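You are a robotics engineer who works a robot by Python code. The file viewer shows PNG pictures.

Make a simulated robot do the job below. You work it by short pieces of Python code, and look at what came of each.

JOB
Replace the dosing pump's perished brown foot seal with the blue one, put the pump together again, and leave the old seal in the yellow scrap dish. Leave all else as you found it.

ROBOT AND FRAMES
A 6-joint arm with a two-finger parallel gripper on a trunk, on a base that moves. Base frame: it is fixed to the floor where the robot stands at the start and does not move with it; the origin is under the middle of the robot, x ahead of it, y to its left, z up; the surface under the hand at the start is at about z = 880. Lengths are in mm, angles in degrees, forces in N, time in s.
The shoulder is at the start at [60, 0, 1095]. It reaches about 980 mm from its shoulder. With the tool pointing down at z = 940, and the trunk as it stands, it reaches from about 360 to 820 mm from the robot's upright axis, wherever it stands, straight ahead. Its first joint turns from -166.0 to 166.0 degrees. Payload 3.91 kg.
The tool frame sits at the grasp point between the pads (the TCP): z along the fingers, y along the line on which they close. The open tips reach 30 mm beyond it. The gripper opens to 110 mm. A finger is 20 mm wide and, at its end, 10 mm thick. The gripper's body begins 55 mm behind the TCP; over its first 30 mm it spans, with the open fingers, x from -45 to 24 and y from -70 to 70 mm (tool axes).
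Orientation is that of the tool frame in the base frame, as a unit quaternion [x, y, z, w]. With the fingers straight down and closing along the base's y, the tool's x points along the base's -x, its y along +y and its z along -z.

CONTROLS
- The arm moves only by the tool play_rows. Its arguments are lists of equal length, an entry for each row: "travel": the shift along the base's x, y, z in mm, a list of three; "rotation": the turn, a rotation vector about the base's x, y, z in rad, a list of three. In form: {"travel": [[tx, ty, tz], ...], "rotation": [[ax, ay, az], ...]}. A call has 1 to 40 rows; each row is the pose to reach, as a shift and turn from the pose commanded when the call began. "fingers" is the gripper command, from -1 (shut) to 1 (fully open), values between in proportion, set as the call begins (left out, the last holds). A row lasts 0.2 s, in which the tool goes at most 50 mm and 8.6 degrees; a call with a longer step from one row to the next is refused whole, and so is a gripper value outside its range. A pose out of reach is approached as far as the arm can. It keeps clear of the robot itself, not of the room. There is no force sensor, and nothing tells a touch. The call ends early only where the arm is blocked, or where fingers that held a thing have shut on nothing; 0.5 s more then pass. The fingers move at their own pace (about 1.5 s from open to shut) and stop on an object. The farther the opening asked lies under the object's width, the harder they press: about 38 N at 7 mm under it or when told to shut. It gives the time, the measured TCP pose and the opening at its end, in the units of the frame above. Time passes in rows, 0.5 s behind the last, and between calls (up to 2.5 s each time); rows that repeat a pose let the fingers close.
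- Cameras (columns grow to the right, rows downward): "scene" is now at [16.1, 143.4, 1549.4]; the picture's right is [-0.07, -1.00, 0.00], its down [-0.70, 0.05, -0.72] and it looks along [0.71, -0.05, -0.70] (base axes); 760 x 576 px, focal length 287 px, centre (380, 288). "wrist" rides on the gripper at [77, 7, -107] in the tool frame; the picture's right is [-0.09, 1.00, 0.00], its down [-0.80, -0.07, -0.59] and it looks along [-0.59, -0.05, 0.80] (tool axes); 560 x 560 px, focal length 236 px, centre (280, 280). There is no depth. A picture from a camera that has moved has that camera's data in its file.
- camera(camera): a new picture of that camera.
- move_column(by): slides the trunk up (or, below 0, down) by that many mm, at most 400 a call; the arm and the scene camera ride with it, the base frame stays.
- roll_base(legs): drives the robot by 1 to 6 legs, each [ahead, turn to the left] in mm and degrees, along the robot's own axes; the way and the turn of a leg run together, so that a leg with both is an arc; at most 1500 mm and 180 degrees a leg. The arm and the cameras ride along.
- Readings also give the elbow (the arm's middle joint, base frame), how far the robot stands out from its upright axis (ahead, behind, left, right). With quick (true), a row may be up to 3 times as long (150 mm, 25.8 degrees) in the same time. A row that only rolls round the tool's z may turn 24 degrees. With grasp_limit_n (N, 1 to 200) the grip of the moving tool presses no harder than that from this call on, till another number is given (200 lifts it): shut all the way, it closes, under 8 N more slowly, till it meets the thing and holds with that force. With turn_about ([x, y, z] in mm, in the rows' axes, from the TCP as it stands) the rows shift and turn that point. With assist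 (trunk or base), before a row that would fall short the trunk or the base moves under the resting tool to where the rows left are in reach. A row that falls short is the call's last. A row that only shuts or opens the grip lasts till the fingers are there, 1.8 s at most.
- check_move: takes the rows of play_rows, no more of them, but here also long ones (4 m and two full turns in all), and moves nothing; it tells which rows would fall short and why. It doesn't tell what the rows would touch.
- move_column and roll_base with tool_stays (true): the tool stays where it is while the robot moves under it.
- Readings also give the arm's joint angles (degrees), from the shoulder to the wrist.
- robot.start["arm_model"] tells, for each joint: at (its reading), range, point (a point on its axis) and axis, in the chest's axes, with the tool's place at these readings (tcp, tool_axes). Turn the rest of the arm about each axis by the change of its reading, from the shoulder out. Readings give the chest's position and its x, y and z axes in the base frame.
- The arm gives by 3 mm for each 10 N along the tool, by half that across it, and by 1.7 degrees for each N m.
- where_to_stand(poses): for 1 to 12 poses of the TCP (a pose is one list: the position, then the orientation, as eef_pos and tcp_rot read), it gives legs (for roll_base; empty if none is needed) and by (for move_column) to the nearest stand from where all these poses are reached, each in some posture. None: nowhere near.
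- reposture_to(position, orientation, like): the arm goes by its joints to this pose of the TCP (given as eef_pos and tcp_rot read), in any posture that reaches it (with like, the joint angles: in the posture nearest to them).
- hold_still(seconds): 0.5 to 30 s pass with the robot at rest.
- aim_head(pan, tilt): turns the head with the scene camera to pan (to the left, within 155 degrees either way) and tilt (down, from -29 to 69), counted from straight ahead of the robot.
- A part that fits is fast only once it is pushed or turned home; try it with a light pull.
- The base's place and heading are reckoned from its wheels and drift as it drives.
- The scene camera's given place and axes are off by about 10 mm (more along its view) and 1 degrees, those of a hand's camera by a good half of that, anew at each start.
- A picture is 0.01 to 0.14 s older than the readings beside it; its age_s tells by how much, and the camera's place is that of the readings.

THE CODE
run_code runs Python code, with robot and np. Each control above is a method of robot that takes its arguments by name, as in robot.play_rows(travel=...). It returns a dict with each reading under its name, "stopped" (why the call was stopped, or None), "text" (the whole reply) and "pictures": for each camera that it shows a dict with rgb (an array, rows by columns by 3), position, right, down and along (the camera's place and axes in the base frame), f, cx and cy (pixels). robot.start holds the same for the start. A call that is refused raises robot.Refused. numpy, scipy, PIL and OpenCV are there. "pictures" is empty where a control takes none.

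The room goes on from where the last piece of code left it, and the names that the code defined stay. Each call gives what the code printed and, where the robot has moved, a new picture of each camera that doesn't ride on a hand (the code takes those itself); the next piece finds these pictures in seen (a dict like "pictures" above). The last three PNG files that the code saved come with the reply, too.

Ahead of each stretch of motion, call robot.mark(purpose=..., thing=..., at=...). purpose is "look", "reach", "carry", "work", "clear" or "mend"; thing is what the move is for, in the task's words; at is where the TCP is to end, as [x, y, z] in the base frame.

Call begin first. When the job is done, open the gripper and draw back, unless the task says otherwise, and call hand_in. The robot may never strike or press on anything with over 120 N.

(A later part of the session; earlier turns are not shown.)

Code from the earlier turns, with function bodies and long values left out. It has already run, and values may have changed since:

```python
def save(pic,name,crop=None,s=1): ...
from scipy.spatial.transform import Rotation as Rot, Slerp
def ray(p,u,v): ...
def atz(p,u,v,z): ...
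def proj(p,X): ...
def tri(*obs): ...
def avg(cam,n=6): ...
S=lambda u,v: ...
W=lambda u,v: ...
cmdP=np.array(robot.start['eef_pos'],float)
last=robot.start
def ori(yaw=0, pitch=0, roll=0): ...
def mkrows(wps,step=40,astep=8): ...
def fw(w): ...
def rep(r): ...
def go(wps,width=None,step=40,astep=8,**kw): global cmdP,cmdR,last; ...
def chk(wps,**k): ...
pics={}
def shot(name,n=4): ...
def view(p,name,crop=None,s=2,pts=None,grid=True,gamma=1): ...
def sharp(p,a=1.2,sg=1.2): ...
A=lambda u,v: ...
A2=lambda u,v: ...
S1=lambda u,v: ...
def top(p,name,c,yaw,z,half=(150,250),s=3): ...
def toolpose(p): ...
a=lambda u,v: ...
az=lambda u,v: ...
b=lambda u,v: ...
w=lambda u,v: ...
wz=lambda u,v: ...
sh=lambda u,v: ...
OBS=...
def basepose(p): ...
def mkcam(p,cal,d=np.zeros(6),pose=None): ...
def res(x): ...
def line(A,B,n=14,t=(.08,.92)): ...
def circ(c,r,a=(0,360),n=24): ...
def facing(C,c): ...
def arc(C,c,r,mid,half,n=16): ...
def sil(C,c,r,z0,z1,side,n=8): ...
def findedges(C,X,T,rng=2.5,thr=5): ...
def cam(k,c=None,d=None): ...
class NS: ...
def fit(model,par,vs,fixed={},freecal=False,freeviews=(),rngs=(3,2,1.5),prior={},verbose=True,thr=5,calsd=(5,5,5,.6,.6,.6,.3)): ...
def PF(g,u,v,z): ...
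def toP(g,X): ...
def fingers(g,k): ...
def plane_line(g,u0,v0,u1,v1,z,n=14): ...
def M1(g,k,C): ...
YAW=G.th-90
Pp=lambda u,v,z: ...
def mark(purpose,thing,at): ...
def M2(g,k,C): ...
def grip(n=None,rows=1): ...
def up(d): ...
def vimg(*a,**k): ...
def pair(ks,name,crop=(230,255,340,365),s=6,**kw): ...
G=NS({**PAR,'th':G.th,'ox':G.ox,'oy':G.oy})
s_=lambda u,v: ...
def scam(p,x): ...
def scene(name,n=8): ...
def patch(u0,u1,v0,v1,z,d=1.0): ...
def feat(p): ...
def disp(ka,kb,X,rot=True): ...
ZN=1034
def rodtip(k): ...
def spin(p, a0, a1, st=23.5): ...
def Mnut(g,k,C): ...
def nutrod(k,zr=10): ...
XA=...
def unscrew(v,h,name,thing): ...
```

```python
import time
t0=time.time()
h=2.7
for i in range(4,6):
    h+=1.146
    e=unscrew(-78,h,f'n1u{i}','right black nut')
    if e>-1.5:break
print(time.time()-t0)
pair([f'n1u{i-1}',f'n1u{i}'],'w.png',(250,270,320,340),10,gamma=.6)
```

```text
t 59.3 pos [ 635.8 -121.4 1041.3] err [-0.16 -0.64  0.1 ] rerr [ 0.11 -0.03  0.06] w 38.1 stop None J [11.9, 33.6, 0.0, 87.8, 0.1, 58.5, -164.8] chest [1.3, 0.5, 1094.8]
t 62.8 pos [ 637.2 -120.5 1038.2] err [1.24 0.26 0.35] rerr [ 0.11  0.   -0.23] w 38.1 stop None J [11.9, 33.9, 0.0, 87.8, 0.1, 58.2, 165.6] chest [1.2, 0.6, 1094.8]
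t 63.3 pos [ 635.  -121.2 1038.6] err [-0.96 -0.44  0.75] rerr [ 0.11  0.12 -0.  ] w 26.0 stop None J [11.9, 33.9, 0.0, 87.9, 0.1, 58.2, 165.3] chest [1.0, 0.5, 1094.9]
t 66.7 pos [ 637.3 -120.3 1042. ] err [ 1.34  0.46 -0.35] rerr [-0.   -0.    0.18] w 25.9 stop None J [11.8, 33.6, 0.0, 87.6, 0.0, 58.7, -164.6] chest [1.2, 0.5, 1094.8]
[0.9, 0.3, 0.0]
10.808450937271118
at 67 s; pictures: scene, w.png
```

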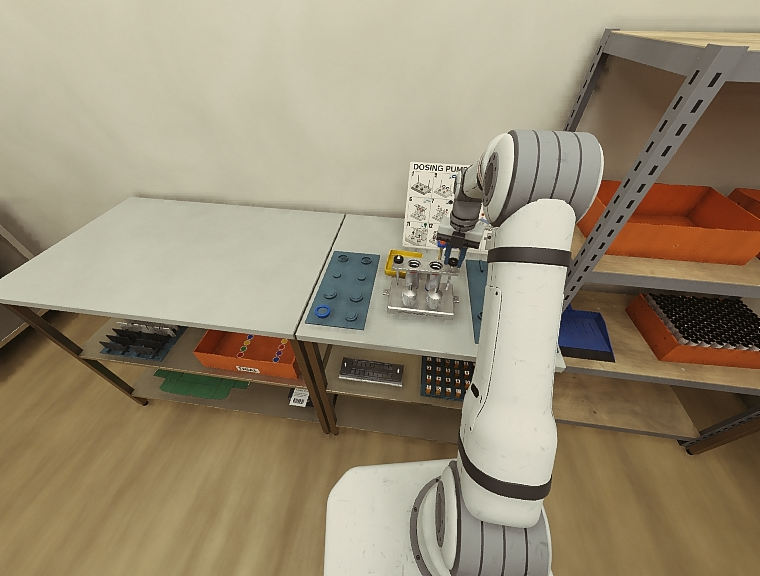

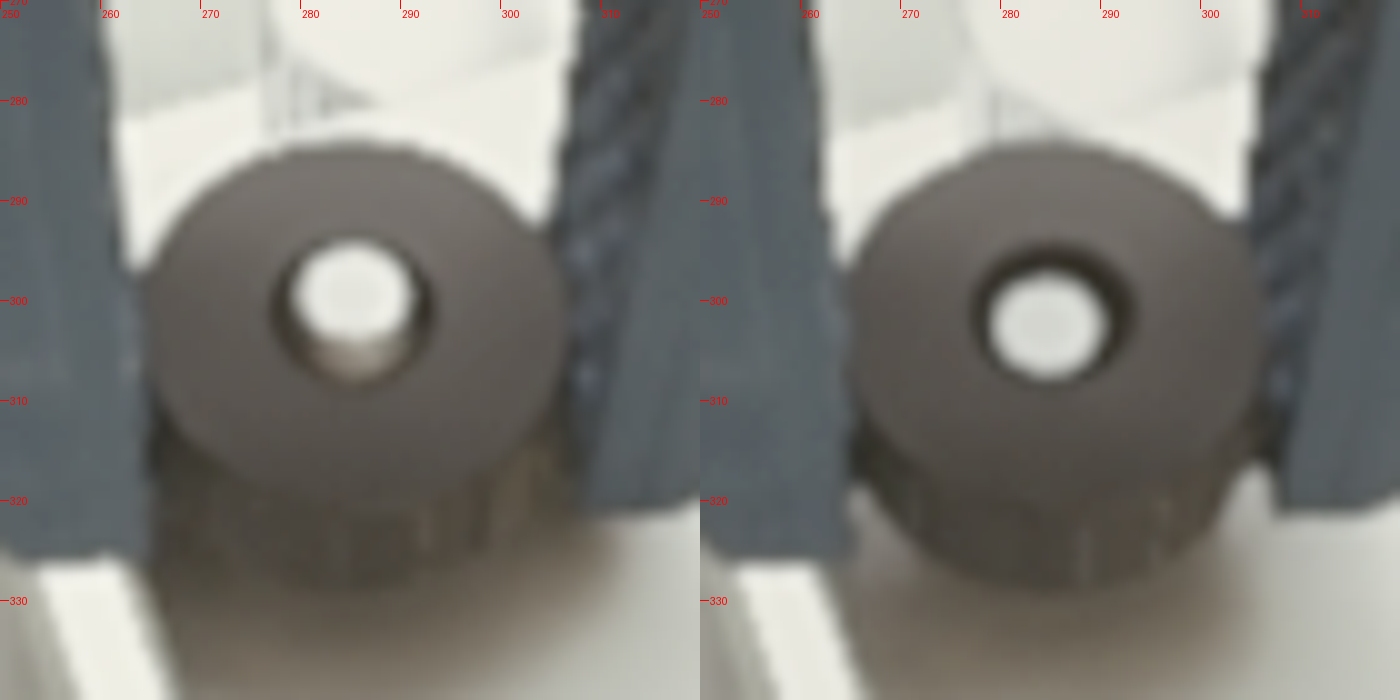

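```python
def T3(*o):
    X,e=tri(*[(cam(k),u,v) for k,u,v in o]);return toP(G,X),e
n_=lambda k,u,v:(k,u/2.5,220+v/2.5)
print(T3(*OBS['peg1'],n_('n1u',419,174)),T3(*OBS['peg2'],n_('n1u',309,203)))
PEG1=(-141.8,-183.6)
mark('carry','right black nut',Pp(*PEG1,916))
go([(Pp(0,-78,1066),None,8),(Pp(-35,-110,1066),ori(YAW+205),30),(Pp(-120,-170,1015),ori(YAW+140),30),(Pp(*PEG1,962),ori(YAW+110),20)],astep=8.4)
shot('p1');view(cam('p1'),'w.png',(220,270,360,400),8,pts=np.r_[circ(Pp(*PEG1,889),3.7,n=12)[0],circ(Pp(*PEG1,883),3.7,n=12)[0]],gamma=.7)
view(cam('p1'),'w2.png',(0,220,560,560),2.5)
```

```text
(array([-141.55, -184.01,  890.26]), [0.6, 0.2, 0.3, 0.6]) (array([-141.63, -236.77,  890.53]), [0.9, 0.6, 0.6, 1.3])
t 71.4 pos [ 475.5 -194.1  961.8] err [ 0.51 -0.22 -0.2 ] rerr [-0.24  0.1  -0.19] w 25.9 stop None J [24.9, 25.3, 0.0, 117.8, -0.3, 36.9, -32.3] chest [1.2, 0.6, 1094.8]
at 71 s; pictures: scene, w.png, w2.png
```

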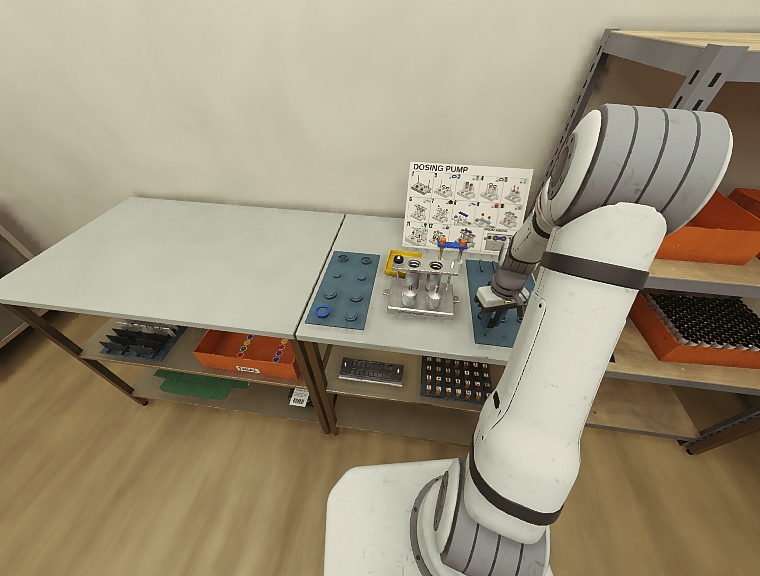

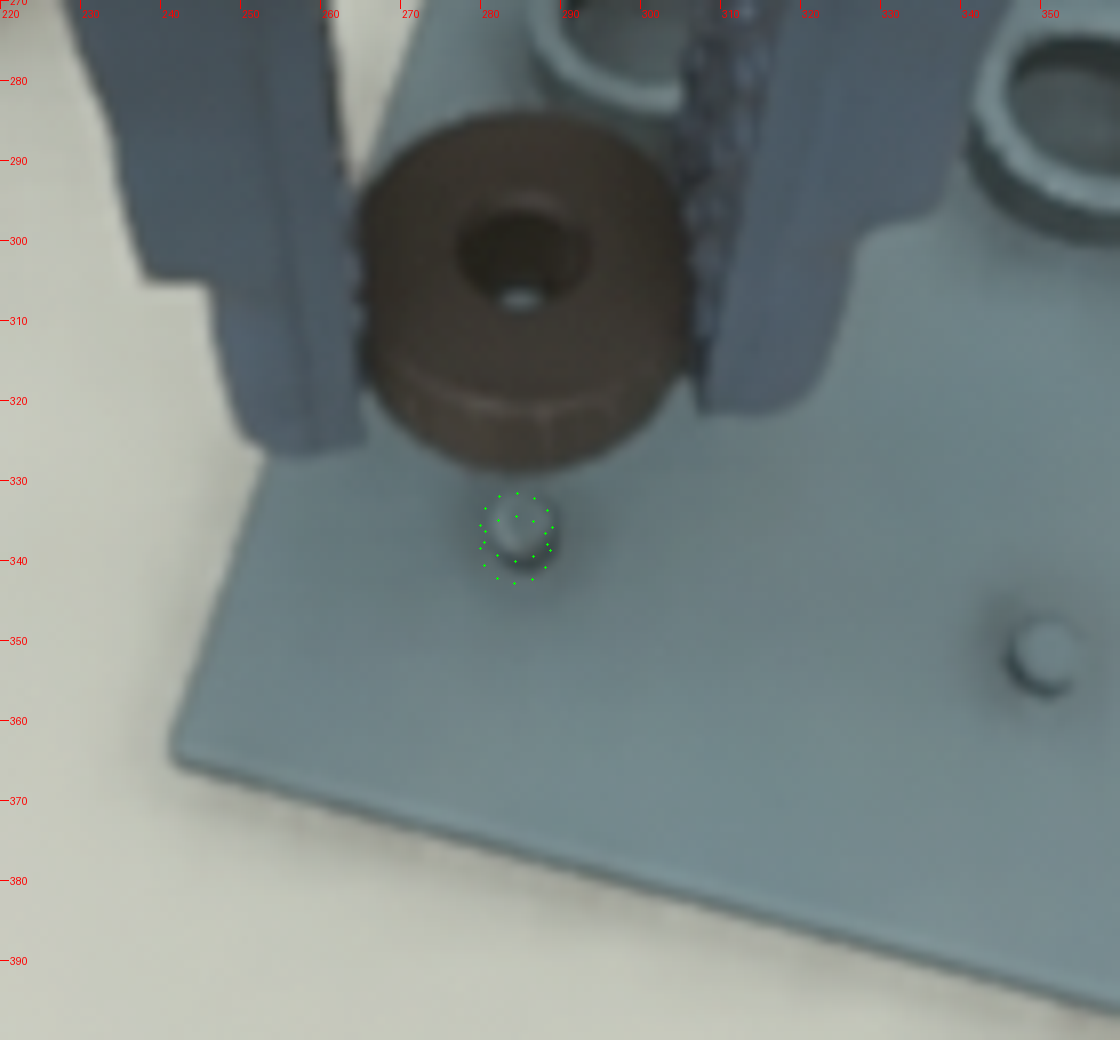

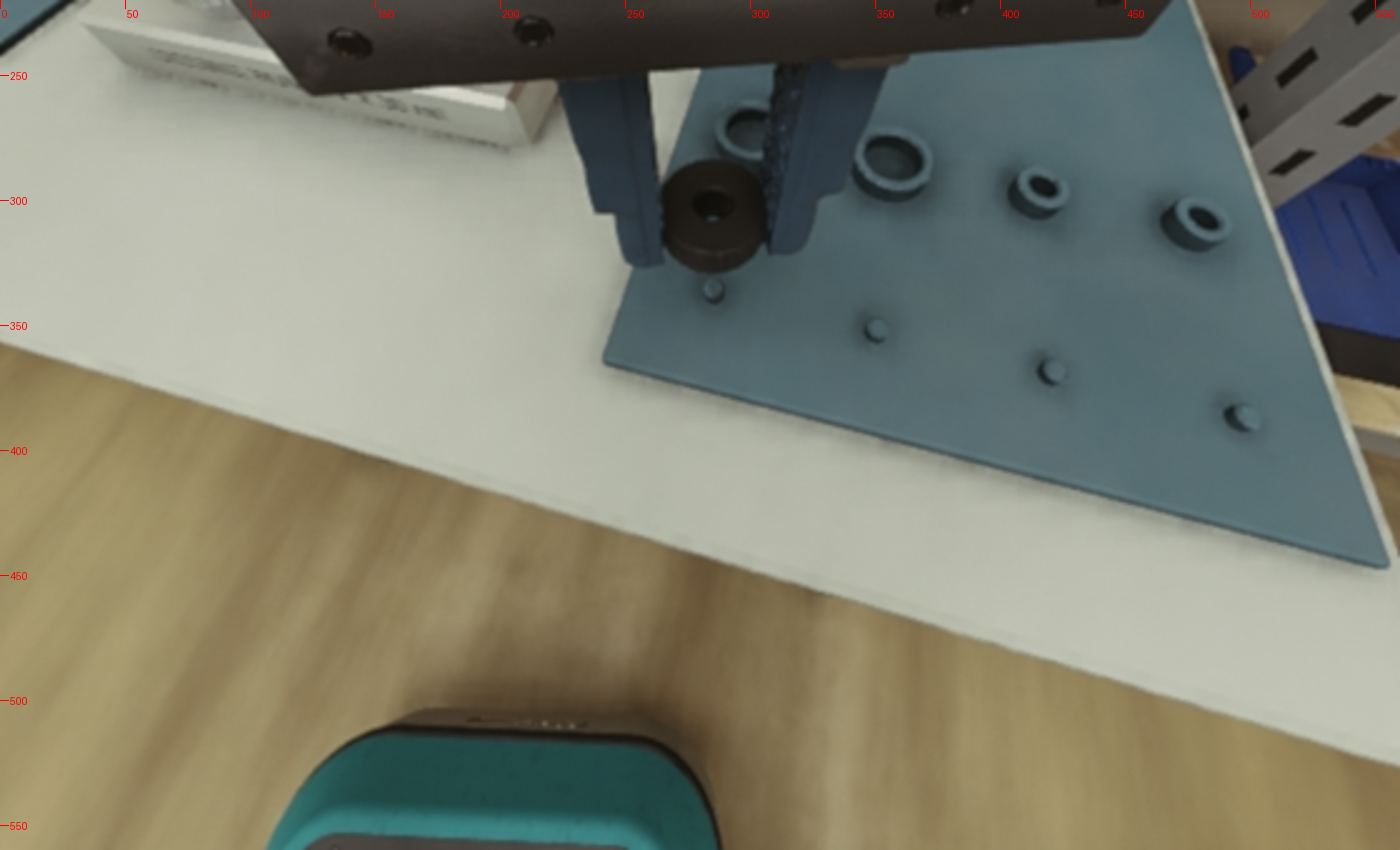

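```python
PEG1=(-141.2,-184.0)
go([(Pp(*PEG1,930),None,16),(Pp(*PEG1,915.5),None,5)])
shot('p1d')
XM=np.r_[patch(-180,-130,-380,-145,883,1.5),patch(-95,-60,-350,-220,890,1.5),patch(-230,-205,-380,-60,880,2)]
XM=XM[np.linalg.norm((XM-Pp(*PEG1,883))[:,:2],axis=1)>45]
disp('p1','p1d',XM)
pair(['p1','p1d'],'w.png',(240,260,330,350),7,gamma=.6)
```

```text
t 72.7 pos [ 476.3 -195.3  917.3] err [ 0.81 -0.9   1.8 ] rerr [-0.23 -0.02 -0.07] w 25.9 stop None J [25.0, 30.6, 0.0, 118.4, -0.3, 30.9, -32.5] chest [0.8, 0.6, 1095.0]
p1 -> p1d lag uvz [ 0.61 -0.14  2.41] rot [0.27 0.07 0.06] cost 0.261
at 73 s; pictures: scene, w.png
```

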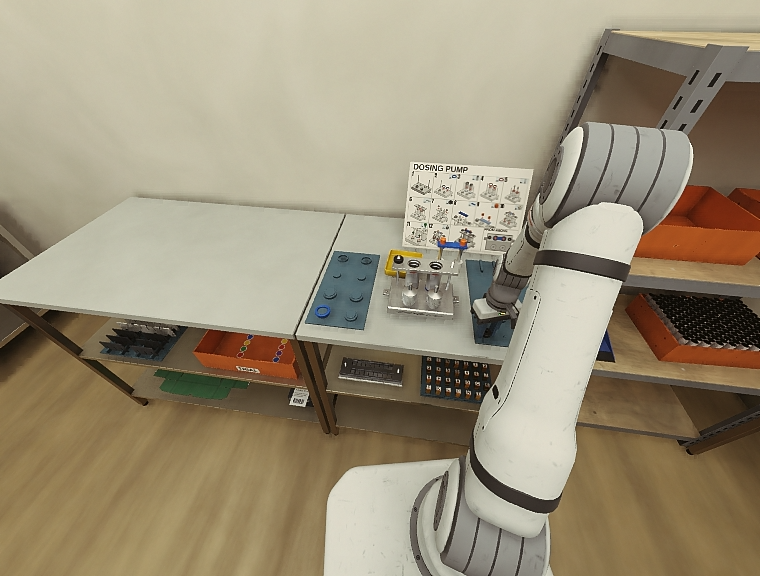

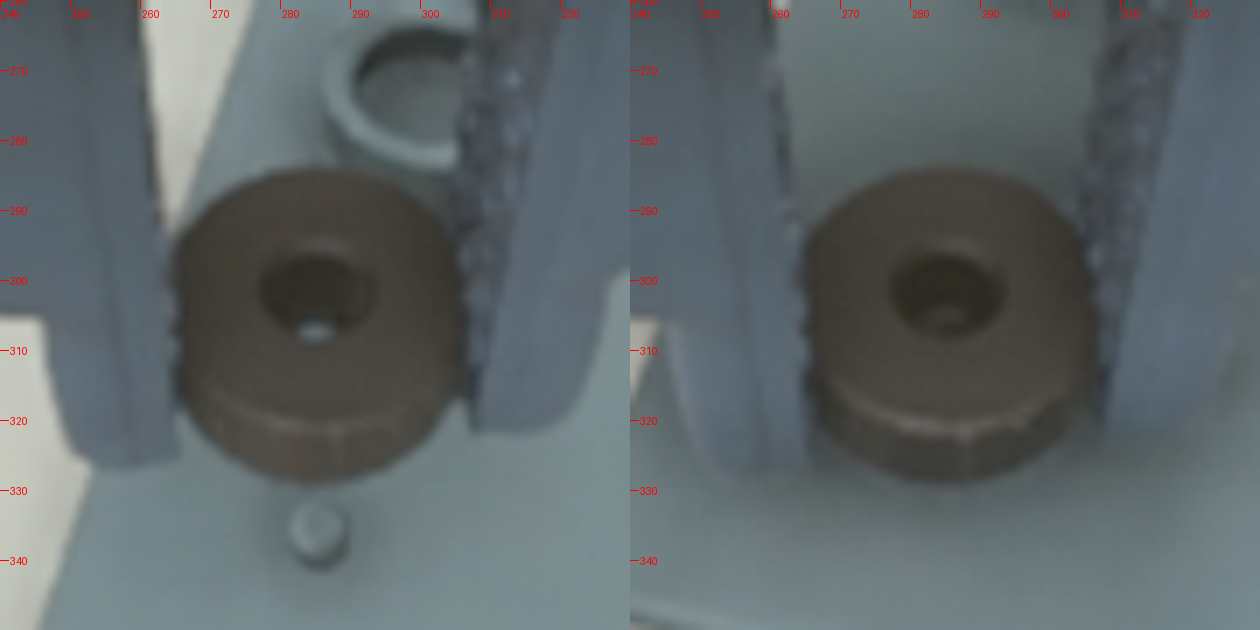

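```python
mark('clear','right black nut',Pp(*PEG1,945))
go([(up(1.5),)],width=42)
shot('p1o')
mark('reach','left black nut',Pp(0,78,ZN))
go([(Pp(*PEG1,945),None,15),(Pp(-125,-155,1030),ori(YAW+68),40),(Pp(-80,-70,1070),ori(YAW+18),40),(Pp(-10,62,1070),ori(YAW-50),40),(Pp(0,78,1056),ori(YAW-66.6),40),(Pp(0,78,ZN),ori(YAW-75),11)],astep=8.4)
shot('n2');nutrod('n2',11)
pair(['p1o','n2'],'w.png',(240,260,330,350),7,gamma=.6,pts=circ(Pp(0,78,1016.5),14)[0])
view(cam('n2'),'w2.png',(0,220,560,560),2.5)
```

```text
t 73.4 pos [ 475.5 -195.5  916.8] err [ 0.01 -1.1  -0.2 ] rerr [-0.23 -0.02 -0.07] w 41.6 stop None J [25.0, 30.6, 0.0, 118.5, -0.2, 30.8, -32.6] chest [1.1, 0.6, 1094.8]
t 78.8 pos [ 669.8   29.8 1050.6] err [ 0.75 -1.89 16.6 ] rerr [0.57 0.13 6.89] w 41.6 stop None J [-2.6, 36.2, 0.0, 81.8, 0.6, 62.1, 172.6] chest [1.0, 0.6, 1094.8]
n2 nut z 18.79 rod z 9.31 stick-out 9.48 y -0.23
at 79 s; pictures: scene, w.png, w2.png
```

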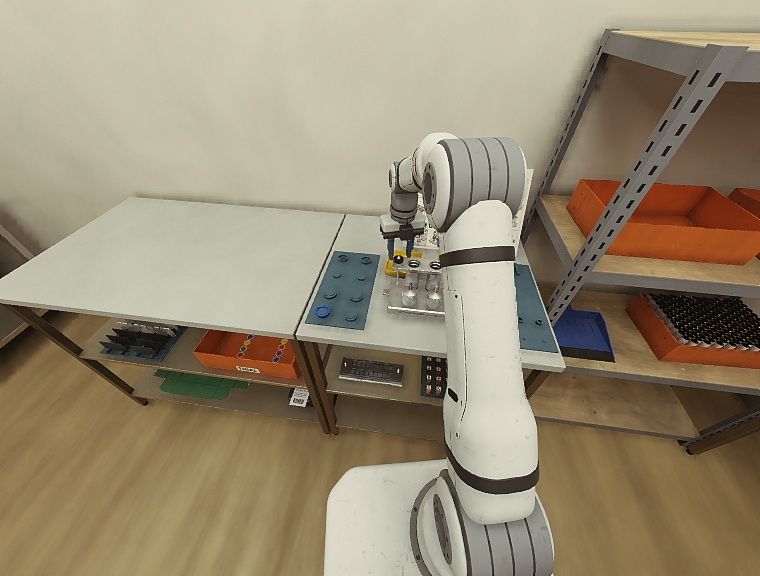

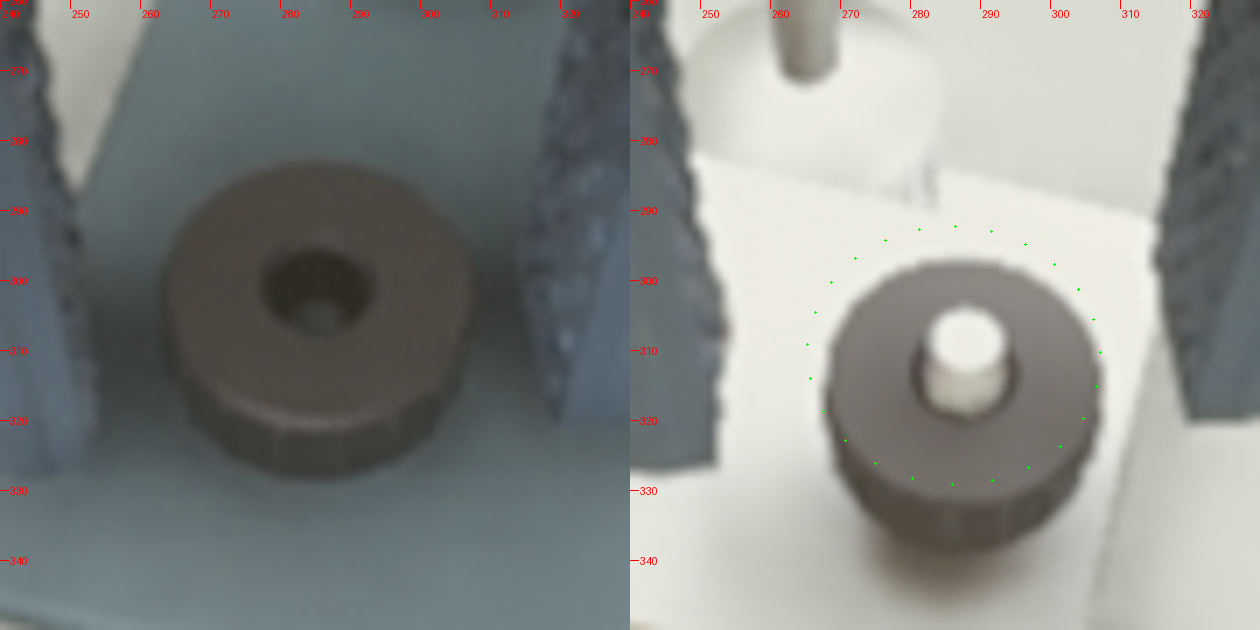

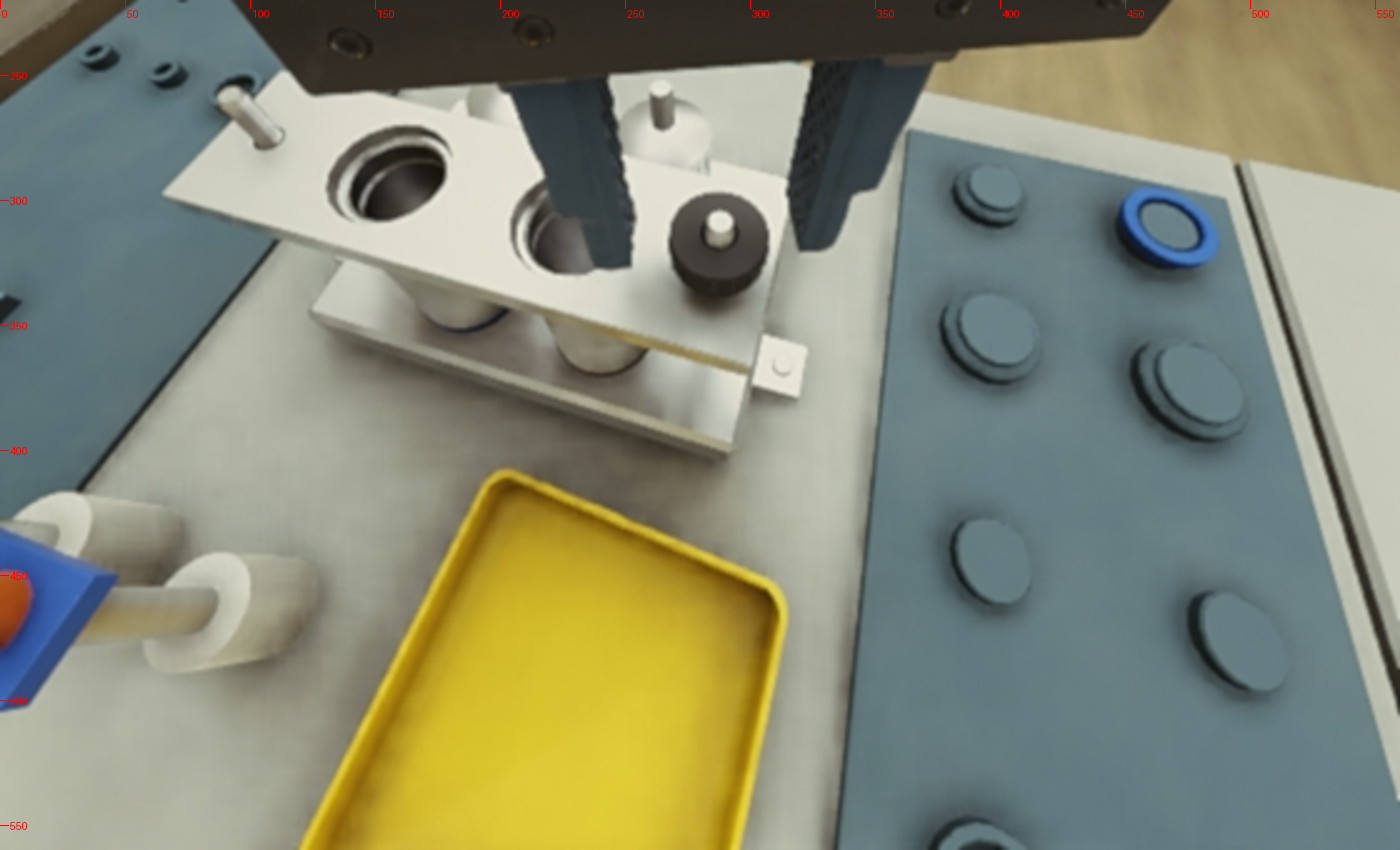

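```python
print(last['text'])
for a_ in (0,-1,-3,-5,-8,2):
    print(a_,robot.check_move(travel=[[0,0,0]],rotation=[[0,0,np.radians(a_)]])['text'])
print(toolpose(pics['n2'])[0])
```

```text
t: 78.8
eef_pos: [669.8, 29.8, 1050.6]
tcp_rot: [0.996, 0.084, -0.001, -0.005]
width: 41.6
joint angles: [-2.6, 36.2, 0.0, 81.8, 0.6, 62.1, 172.6]
elbow: [327.7, 13.8, 1396.8]
out of reach, approached as far as the arm can: row 25 (row 25: joint 6 at its end (1 is at the shoulder); short by 6.0 mm and 3.0 degrees)
joints allow a turn about the tool's z of: [0.0, -340.0]
trunk travel left (down, up): [-520.0, 90.0]
robot x, y, heading: [0.9, 0.3, 0.0]
stands out: [772.0, 260.0, 263.0, 263.0]
chest position: [1.0, 0.6, 1094.8]
chest axes: [[1.0, 0.0, 0.0], [0.0, 1.0, -0.0001], [0.0, 0.0001, 1.0]]
head pan, tilt: [-4.1, 44.2]
0 every row is in reach
-1 every row is in reach
-3 every row is in reach
-5 would fall short: row 1 (row 1: joint 6 at its end (1 is at the shoulder); short by 1.0 mm and 5.0 degrees; no clear posture reaches the last pose from here; it does with the base 600.0 mm ahead and 0.0 to the left and the trunk moved by -150.0; it does with the tool turned by [15.0, 1.0, 0.0] degrees about the base axes; with assist the robot looks for a place from which the rows are in reach)
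-8 would fall short: row 1 (row 1: joint 6 at its end (1 is at the shoulder); short by 1.0 mm and 8.0 degrees; no clear posture reaches the last pose from here; it does with the base 600.0 mm ahead and 0.0 to the left and the trunk moved by -150.0; it does with the tool turned by [15.0, 0.0, 0.0] degrees about the base axes; with assist the robot looks for a place from which the rows are in reach)
2 every row is in reach
[ 668.47   30.54 1049.77]
at 79 s; pictures: scene
```

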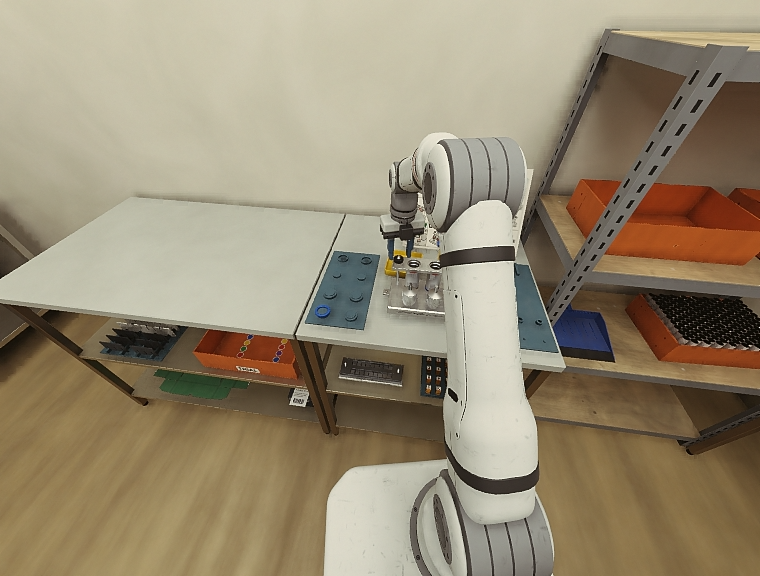

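```python
cmdP=np.array([669.1,31.0,1050.3]);cmdR=ori(YAW-67.8)
pics['n2']['cmd']=cmdP.copy();pics['n2']['cmdR']=pics['n2']['rot'];pics['n2'].pop('bp',None)
LOG=[]
def go(wps,width=None,step=40,astep=8,**kw):
    global cmdP,cmdR,last
    T,A,P,R=mkrows(wps,step,astep)
    c=robot.check_move(travel=T,rotation=A)['text']
    if 'every row is in reach' not in c: raise Exception(c)
    if width is not None: kw['fingers']=fw(width)
    r=robot.play_rows(travel=T,rotation=A,**kw); last=r
    cmdP,cmdR=P,R
    rep(r);LOG.append(np.r_[np.array(r['eef_pos'])-cmdP,np.degrees((Rot.from_quat(r['tcp_rot'])*cmdR.inv()).as_rotvec())])
    if r['stopped'] or 'out of reach' in r['text']: print(r['text']);raise Exception('ended early')
    return r
mark('reach','left black nut',Pp(0,78,ZN))
go([(Pp(0,78,ZN),ori(YAW-61),9)])
shot('n2b');nutrod('n2b',11)
print(toolpose(pics['n2b'])[0]-cmdP)
pair(['n1','n2b'],'w.png',(240,260,330,350),7,gamma=.6,pts=circ(Pp(0,78,1016.5),14)[0])
```

```text
t 79.6 pos [ 670.3   31.8 1034.5] err [1.25 0.11 0.5 ] rerr [ 0.53  0.31 -0.54] w 41.6 stop None J [-2.7, 37.1, 0.0, 82.8, 0.6, 60.3, 166.1] chest [1.2, 0.6, 1094.8]
n2b nut z 18.02 rod z 11.09 stick-out 6.93 y -0.99
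[-0.68 -0.21 -0.31]
at 80 s; pictures: scene, w.png
```

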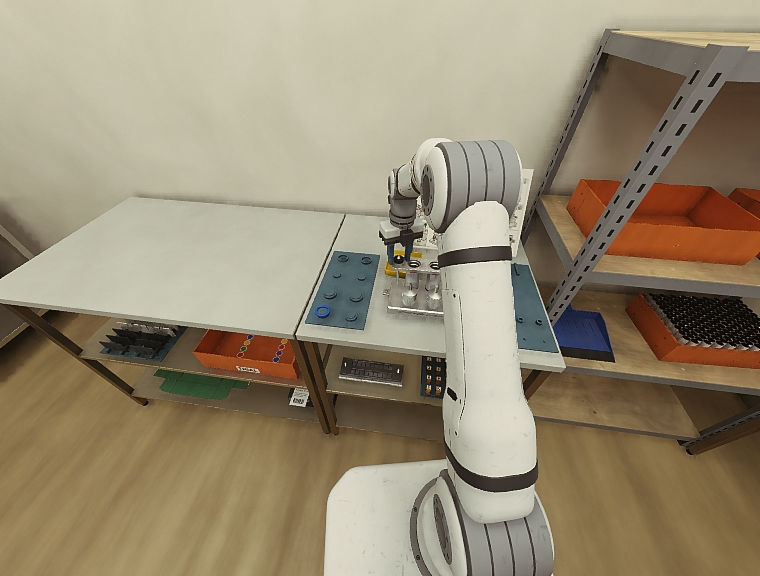

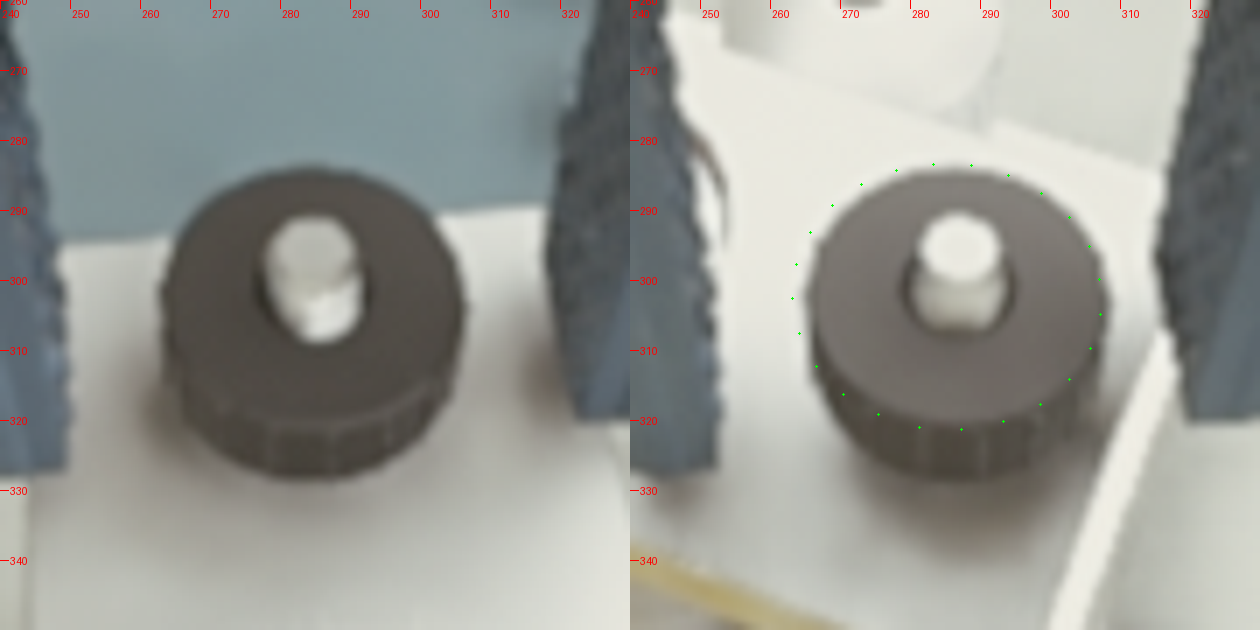

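```python
cmdP=cmdP+[.3,-.8,0];cmdR=Rot.from_rotvec(np.radians([.4,.2,-.3]))*cmdR
LOG=[]
def unscrew(v,h,name,thing,a0,a1,first=False):
    mark('work',thing,Pp(0,v,ZN+h+4.5))
    if first: go([(Pp(0,v,ZN),ori(YAW+a0))]*2,width=0)
    else:
        go([(cmdP,)],width=38);spin(Pp(0,v,ZN+h),a1,a0);grip()
    assert 24<last['width']<28.5
    r=spin(Pp(0,v,ZN+h+4.5),a0,a1)
    shot(name)
    return r['eef_pos'][2]-cmdP[2]
for i in range(4):
    h=max(0,1.146*i-.4)
    e=unscrew(78,h,f'n2u{i}','left black nut',-61,270,first=(i==0))
    nutrod(f'n2u{i}',12+h)
    if e>-1.2:break
pair([f'n2u0',f'n2u{i}'],'w.png',(250,270,320,340),10,gamma=.6)
```

```text
t 80.4 pos [ 669.6   32.1 1033.6] err [ 0.55  0.41 -0.4 ] rerr [ 0.03 -0.23  0.16] w 25.3 stop None J [-2.9, 36.8, 0.0, 83.4, 0.1, 59.5, 166.1] chest [1.5, 0.7, 1094.8]
Traceback (most recent call last):
  File "code37", line 14, in <module>
    e=unscrew(78,h,f'n2u{i}','left black nut',-61,270,first=(i==0))
  File "code37", line 9, in unscrew
    r=spin(Pp(0,v,ZN+h+4.5),a0,a1)
  File "code27", line 6, in spin
    return go(w,astep=24)
  File "code36", line 8, in go
    if 'every row is in reach' not in c: raise Exception(c)
                                         ^^^^^^^^^^^^^^^^^^
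Exception: would fall short: row 9, 10, 11, 12, 13, 14, 15 (row 9: joint 6 at its end (1 is at the shoulder); short by 1.0 mm and 161.0 degrees; another posture of the arm reaches the last pose; with assist the robot looks for a place from which the rows are in reach)
at 80 s; pictures: scene
```

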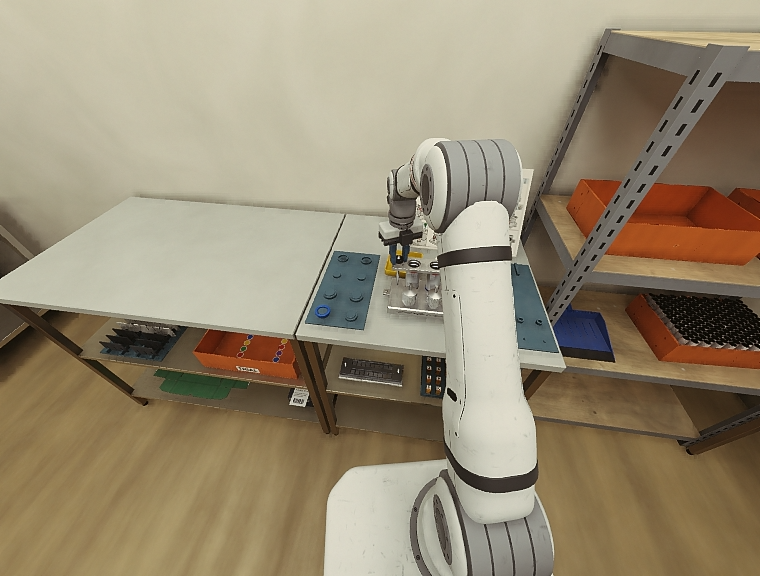

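```python
def go(wps,width=None,step=40,astep=8,check=True,**kw):
    global cmdP,cmdR,last
    T,A,P,R=mkrows(wps,step,astep)
    if check and astep<20:
        c=robot.check_move(travel=T,rotation=A)['text']
        if 'every row is in reach' not in c: raise Exception(c)
    if width is not None: kw['fingers']=fw(width)
    r=robot.play_rows(travel=T,rotation=A,**kw); last=r
    cmdP,cmdR=P,R
    rep(r);LOG.append(np.r_[np.array(r['eef_pos'])-cmdP,np.degrees((Rot.from_quat(r['tcp_rot'])*cmdR.inv()).as_rotvec())])
    if r['stopped'] or 'out of reach' in r['text']: print(r['text']);raise Exception('ended early')
    return r
spin(Pp(0,78,ZN+3),-61,270);shot('n2u0');nutrod('n2u0',12)
for i in range(1,4):
    h=1.146*i-.4
    e=unscrew(78,h,f'n2u{i}','left black nut',-61,270)
    nutrod(f'n2u{i}',12+h)
    if e>-1.2:break
pair([f'n2u0',f'n2u{i}'],'w.png',(250,270,320,340),10,gamma=.6)
```

```text
t 83.9 pos [ 669.5   31.3 1034.5] err [ 0.45 -0.39 -2.5 ] rerr [-0.13 -0.1   0.2 ] w 25.3 stop None J [-3.0, 36.9, 0.0, 83.1, -0.1, 60.0, -164.9] chest [1.4, 0.6, 1094.8]
n2u0 nut z 17.52 rod z 11.83 stick-out 5.69 y 0.03
t 84.4 pos [ 670.1   32.4 1037.8] err [1.05 0.71 0.8 ] rerr [-0.13 -0.1   0.2 ] w 37.5 stop None J [-3.0, 36.8, 0.0, 82.8, -0.1, 60.2, -164.9] chest [1.2, 0.5, 1094.9]
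t 88.0 pos [ 668.8   32.  1034.6] err [-0.25  0.31 -0.15] rerr [ 0.24 -0.08 -0.07] w 37.5 stop None J [-2.9, 36.9, 0.0, 83.1, 0.2, 59.9, 166.0] chest [1.2, 0.6, 1094.8]
t 88.7 pos [ 667.1   32.3 1033.9] err [-1.95  0.61 -0.85] rerr [ 0.11  0.02 -0.07] w 26.1 stop None J [-2.9, 36.9, 0.0, 83.2, 0.2, 59.8, 166.0] chest [1.3, 0.5, 1094.8]
t 92.4 pos [ 668.9   31.2 1036.5] err [-0.15 -0.49 -2.75] rerr [ 0.1  -0.13  0.43] w 26.1 stop None J [-2.9, 36.7, 0.0, 83.3, 0.1, 59.9, -165.3] chest [0.8, 0.7, 1094.8]
n2u1 nut z 17.73 rod z 13.19 stick-out 4.54 y -0.02
t 93.1 pos [ 670.6   32.  1039.6] err [1.55 0.31 0.35] rerr [ 0.09 -0.24  0.43] w 38.1 stop None J [-2.9, 36.5, 0.0, 82.9, 0.2, 60.3, -165.2] chest [0.3, 0.4, 1094.9]
t 96.6 pos [ 668.4   32.1 1034.7] err [-0.65  0.41 -1.19] rerr [ 0.29 -0.42 -0.31] w 38.1 stop None J [-2.8, 36.6, 0.0, 83.4, 0.4, 59.6, 166.1] chest [-1.1, -0.3, 1094.6]
t 97.4 pos [ 668.7   32.2 1034.4] err [-0.35  0.51 -1.49] rerr [ 0.39 -0.29  0.38] w 26.8 stop None J [-2.8, 36.7, 0.0, 83.3, 0.4, 59.6, 165.6] chest [-1.2, -0.3, 1094.6]
t 100.9 pos [ 669.3   30.6 1036.1] err [ 0.25 -1.09 -4.29] rerr [ 0.22 -0.14  0.54] w 26.8 stop None J [-2.9, 36.6, 0.0, 83.3, 0.3, 59.9, -165.4] chest [-0.6, -0.1, 1094.6]
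n2u2 nut z 17.1 rod z 13.77 stick-out 3.33 y -0.04
t 101.8 pos [ 670.6   30.9 1039.6] err [ 1.55 -0.79 -0.79] rerr [ 0.2  -0.25  0.07] w 37.9 stop None J [-2.9, 36.5, 0.0, 82.8, 0.3, 60.4, -165.0] chest [-1.3, -0.4, 1094.7]
t 105.2 pos [ 669.4   31.3 1035.2] err [ 0.35 -0.39 -1.84] rerr [ 0.21  0.15 -0.07] w 37.9 stop None J [-2.9, 36.9, 0.0, 82.9, 0.3, 60.4, 166.1] chest [-1.2, -0.4, 1094.6]
t 106.0 pos [ 669.5   32.6 1036.9] err [ 0.45  0.91 -0.14] rerr [ 0.29 -0.42 -0.07] w 25.1 stop None J [-2.9, 36.6, 0.0, 83.3, 0.2, 59.8, 166.1] chest [-1.2, -0.4, 1094.6]
t 109.5 pos [ 669.4   32.5 1039.6] err [ 0.35  0.81 -1.94] rerr [-0.13 -0.1   0.43] w 25.1 stop None J [-3.0, 36.6, 0.0, 83.0, -0.1, 60.4, -165.2] chest [-0.8, -0.1, 1094.6]
n2u3 nut z 18.24 rod z 15.88 stick-out 2.36 y 0.03
at 109 s; pictures: scene, w.png
```

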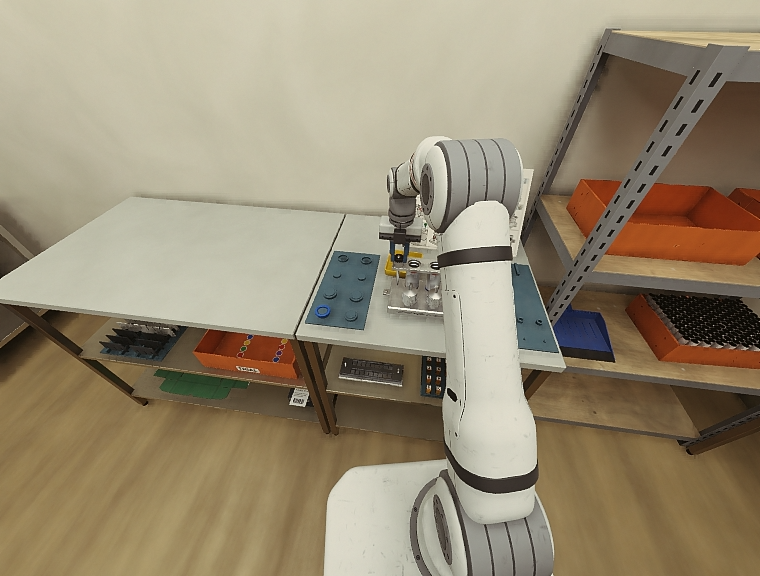

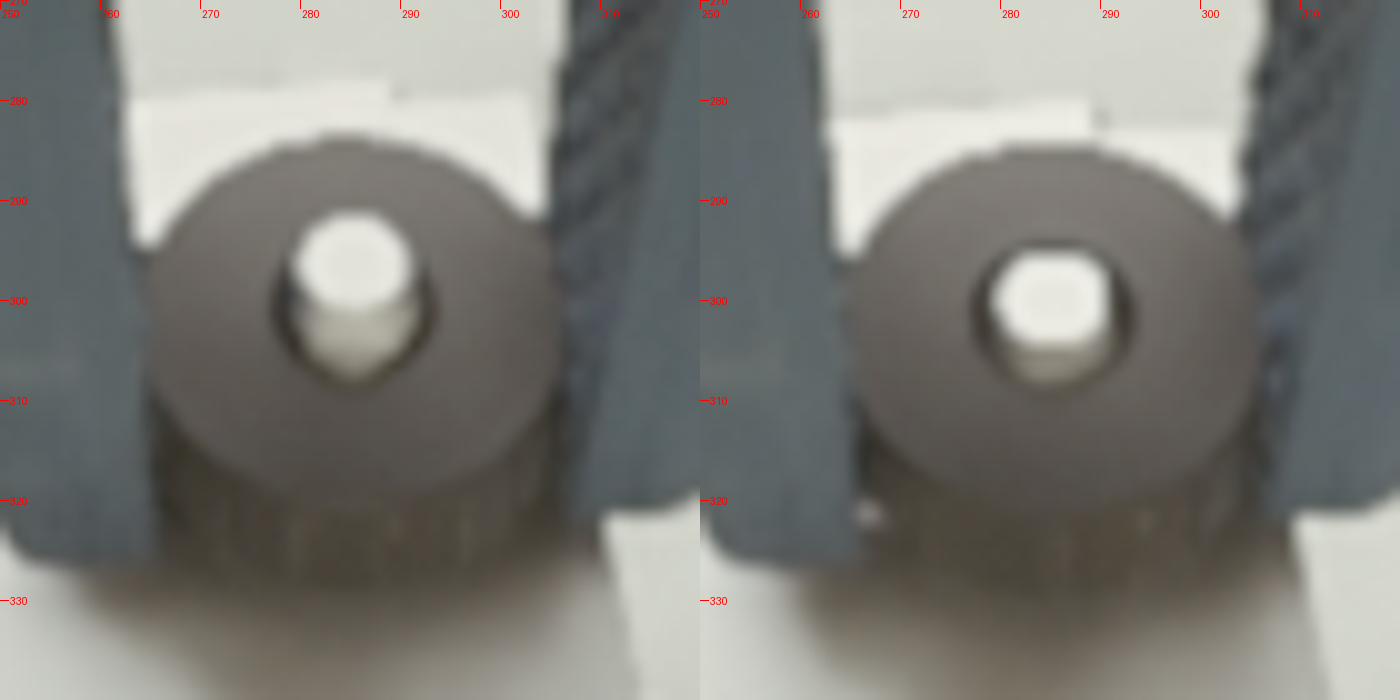

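```python
e=unscrew(78,4.2,'n2u4','left black nut',15,270)
nutrod('n2u4',19)
pair([f'n2u3',f'n2u4'],'w.png',(250,270,320,340),10,gamma=.6)
C=cam('p1');print(toP(G,atz(C,285.3,335,890.5)),toP(G,atz(C,350.8,351.3,890.5)))
```

```text
t 110.2 pos [ 670.2   32.1 1042. ] err [1.15 0.41 0.46] rerr [ 0.31 -0.38  0.19] w 38.2 stop None J [-2.9, 36.4, 0.0, 82.8, 0.3, 60.5, -165.3] chest [-1.2, -0.4, 1094.7]
t 113.1 pos [ 669.2   31.9 1037.5] err [ 0.15  0.21 -0.7 ] rerr [-0.17  0.32  0.16] w 38.2 stop None J [-2.9, 36.9, 0.0, 82.6, -0.1, 60.8, 90.0] chest [-1.1, -0.3, 1094.6]
t 113.8 pos [ 669.6   31.9 1037.3] err [ 0.55  0.21 -0.9 ] rerr [-0.17  0.32  0.16] w 26.6 stop None J [-3.0, 36.9, 0.0, 82.6, -0.1, 60.8, 90.1] chest [-0.8, -0.4, 1094.6]
t 116.6 pos [ 669.7   31.9 1040.7] err [ 0.65  0.21 -2.  ] rerr [ 0.09 -0.24  0.19] w 26.5 stop None J [-3.0, 36.4, 0.0, 82.8, 0.0, 60.5, -165.0] chest [-1.2, -0.3, 1094.6]
n2u4 nut z 17.28 rod z 18.32 stick-out -1.04 y 0.1
[-141.58 -184.14  890.5 ] [-142.14 -237.17  890.5 ]
at 117 s; pictures: scene, w.png
```

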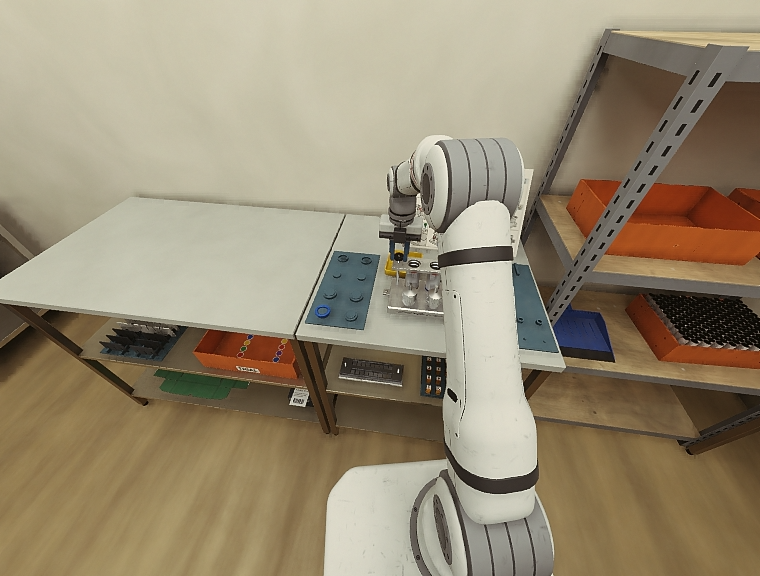

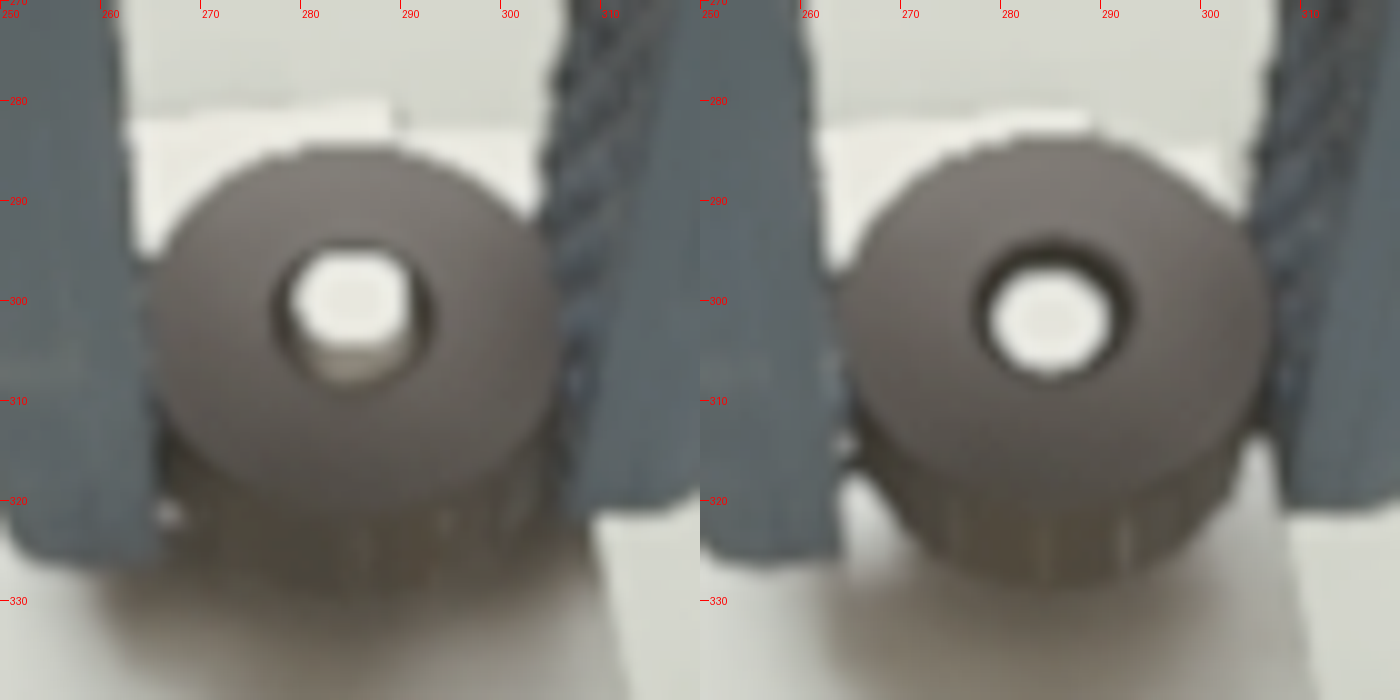

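```python
PEG2=(-141.7,-237.0)
mark('carry','left black nut',Pp(*PEG2,916))
go([(Pp(0,78,1068),None,7),(Pp(-35,20,1075),ori(YAW+245),35),(Pp(-100,-130,1055),ori(YAW+195),35),(Pp(-135,-220,1000),ori(YAW+155),30),(Pp(*PEG2,962),ori(YAW+135),20)],astep=8.4)
shot('p2');view(cam('p2'),'w.png',(200,270,360,400),8,pts=np.r_[circ(Pp(*PEG2,890.5),3.5,n=12)[0],circ(Pp(*PEG1,899.7),14)[0]],gamma=.7)
```

```text
t 121.4 pos [ 463.2 -247.8  961.9] err [-0.56 -1.72 -0.1 ] rerr [-0.25  0.05  0.02] w 26.5 stop None J [31.4, 26.9, 0.0, 115.0, -0.3, 38.0, -63.8] chest [-1.3, -0.3, 1094.6]
at 121 s; pictures: scene, w.png
```

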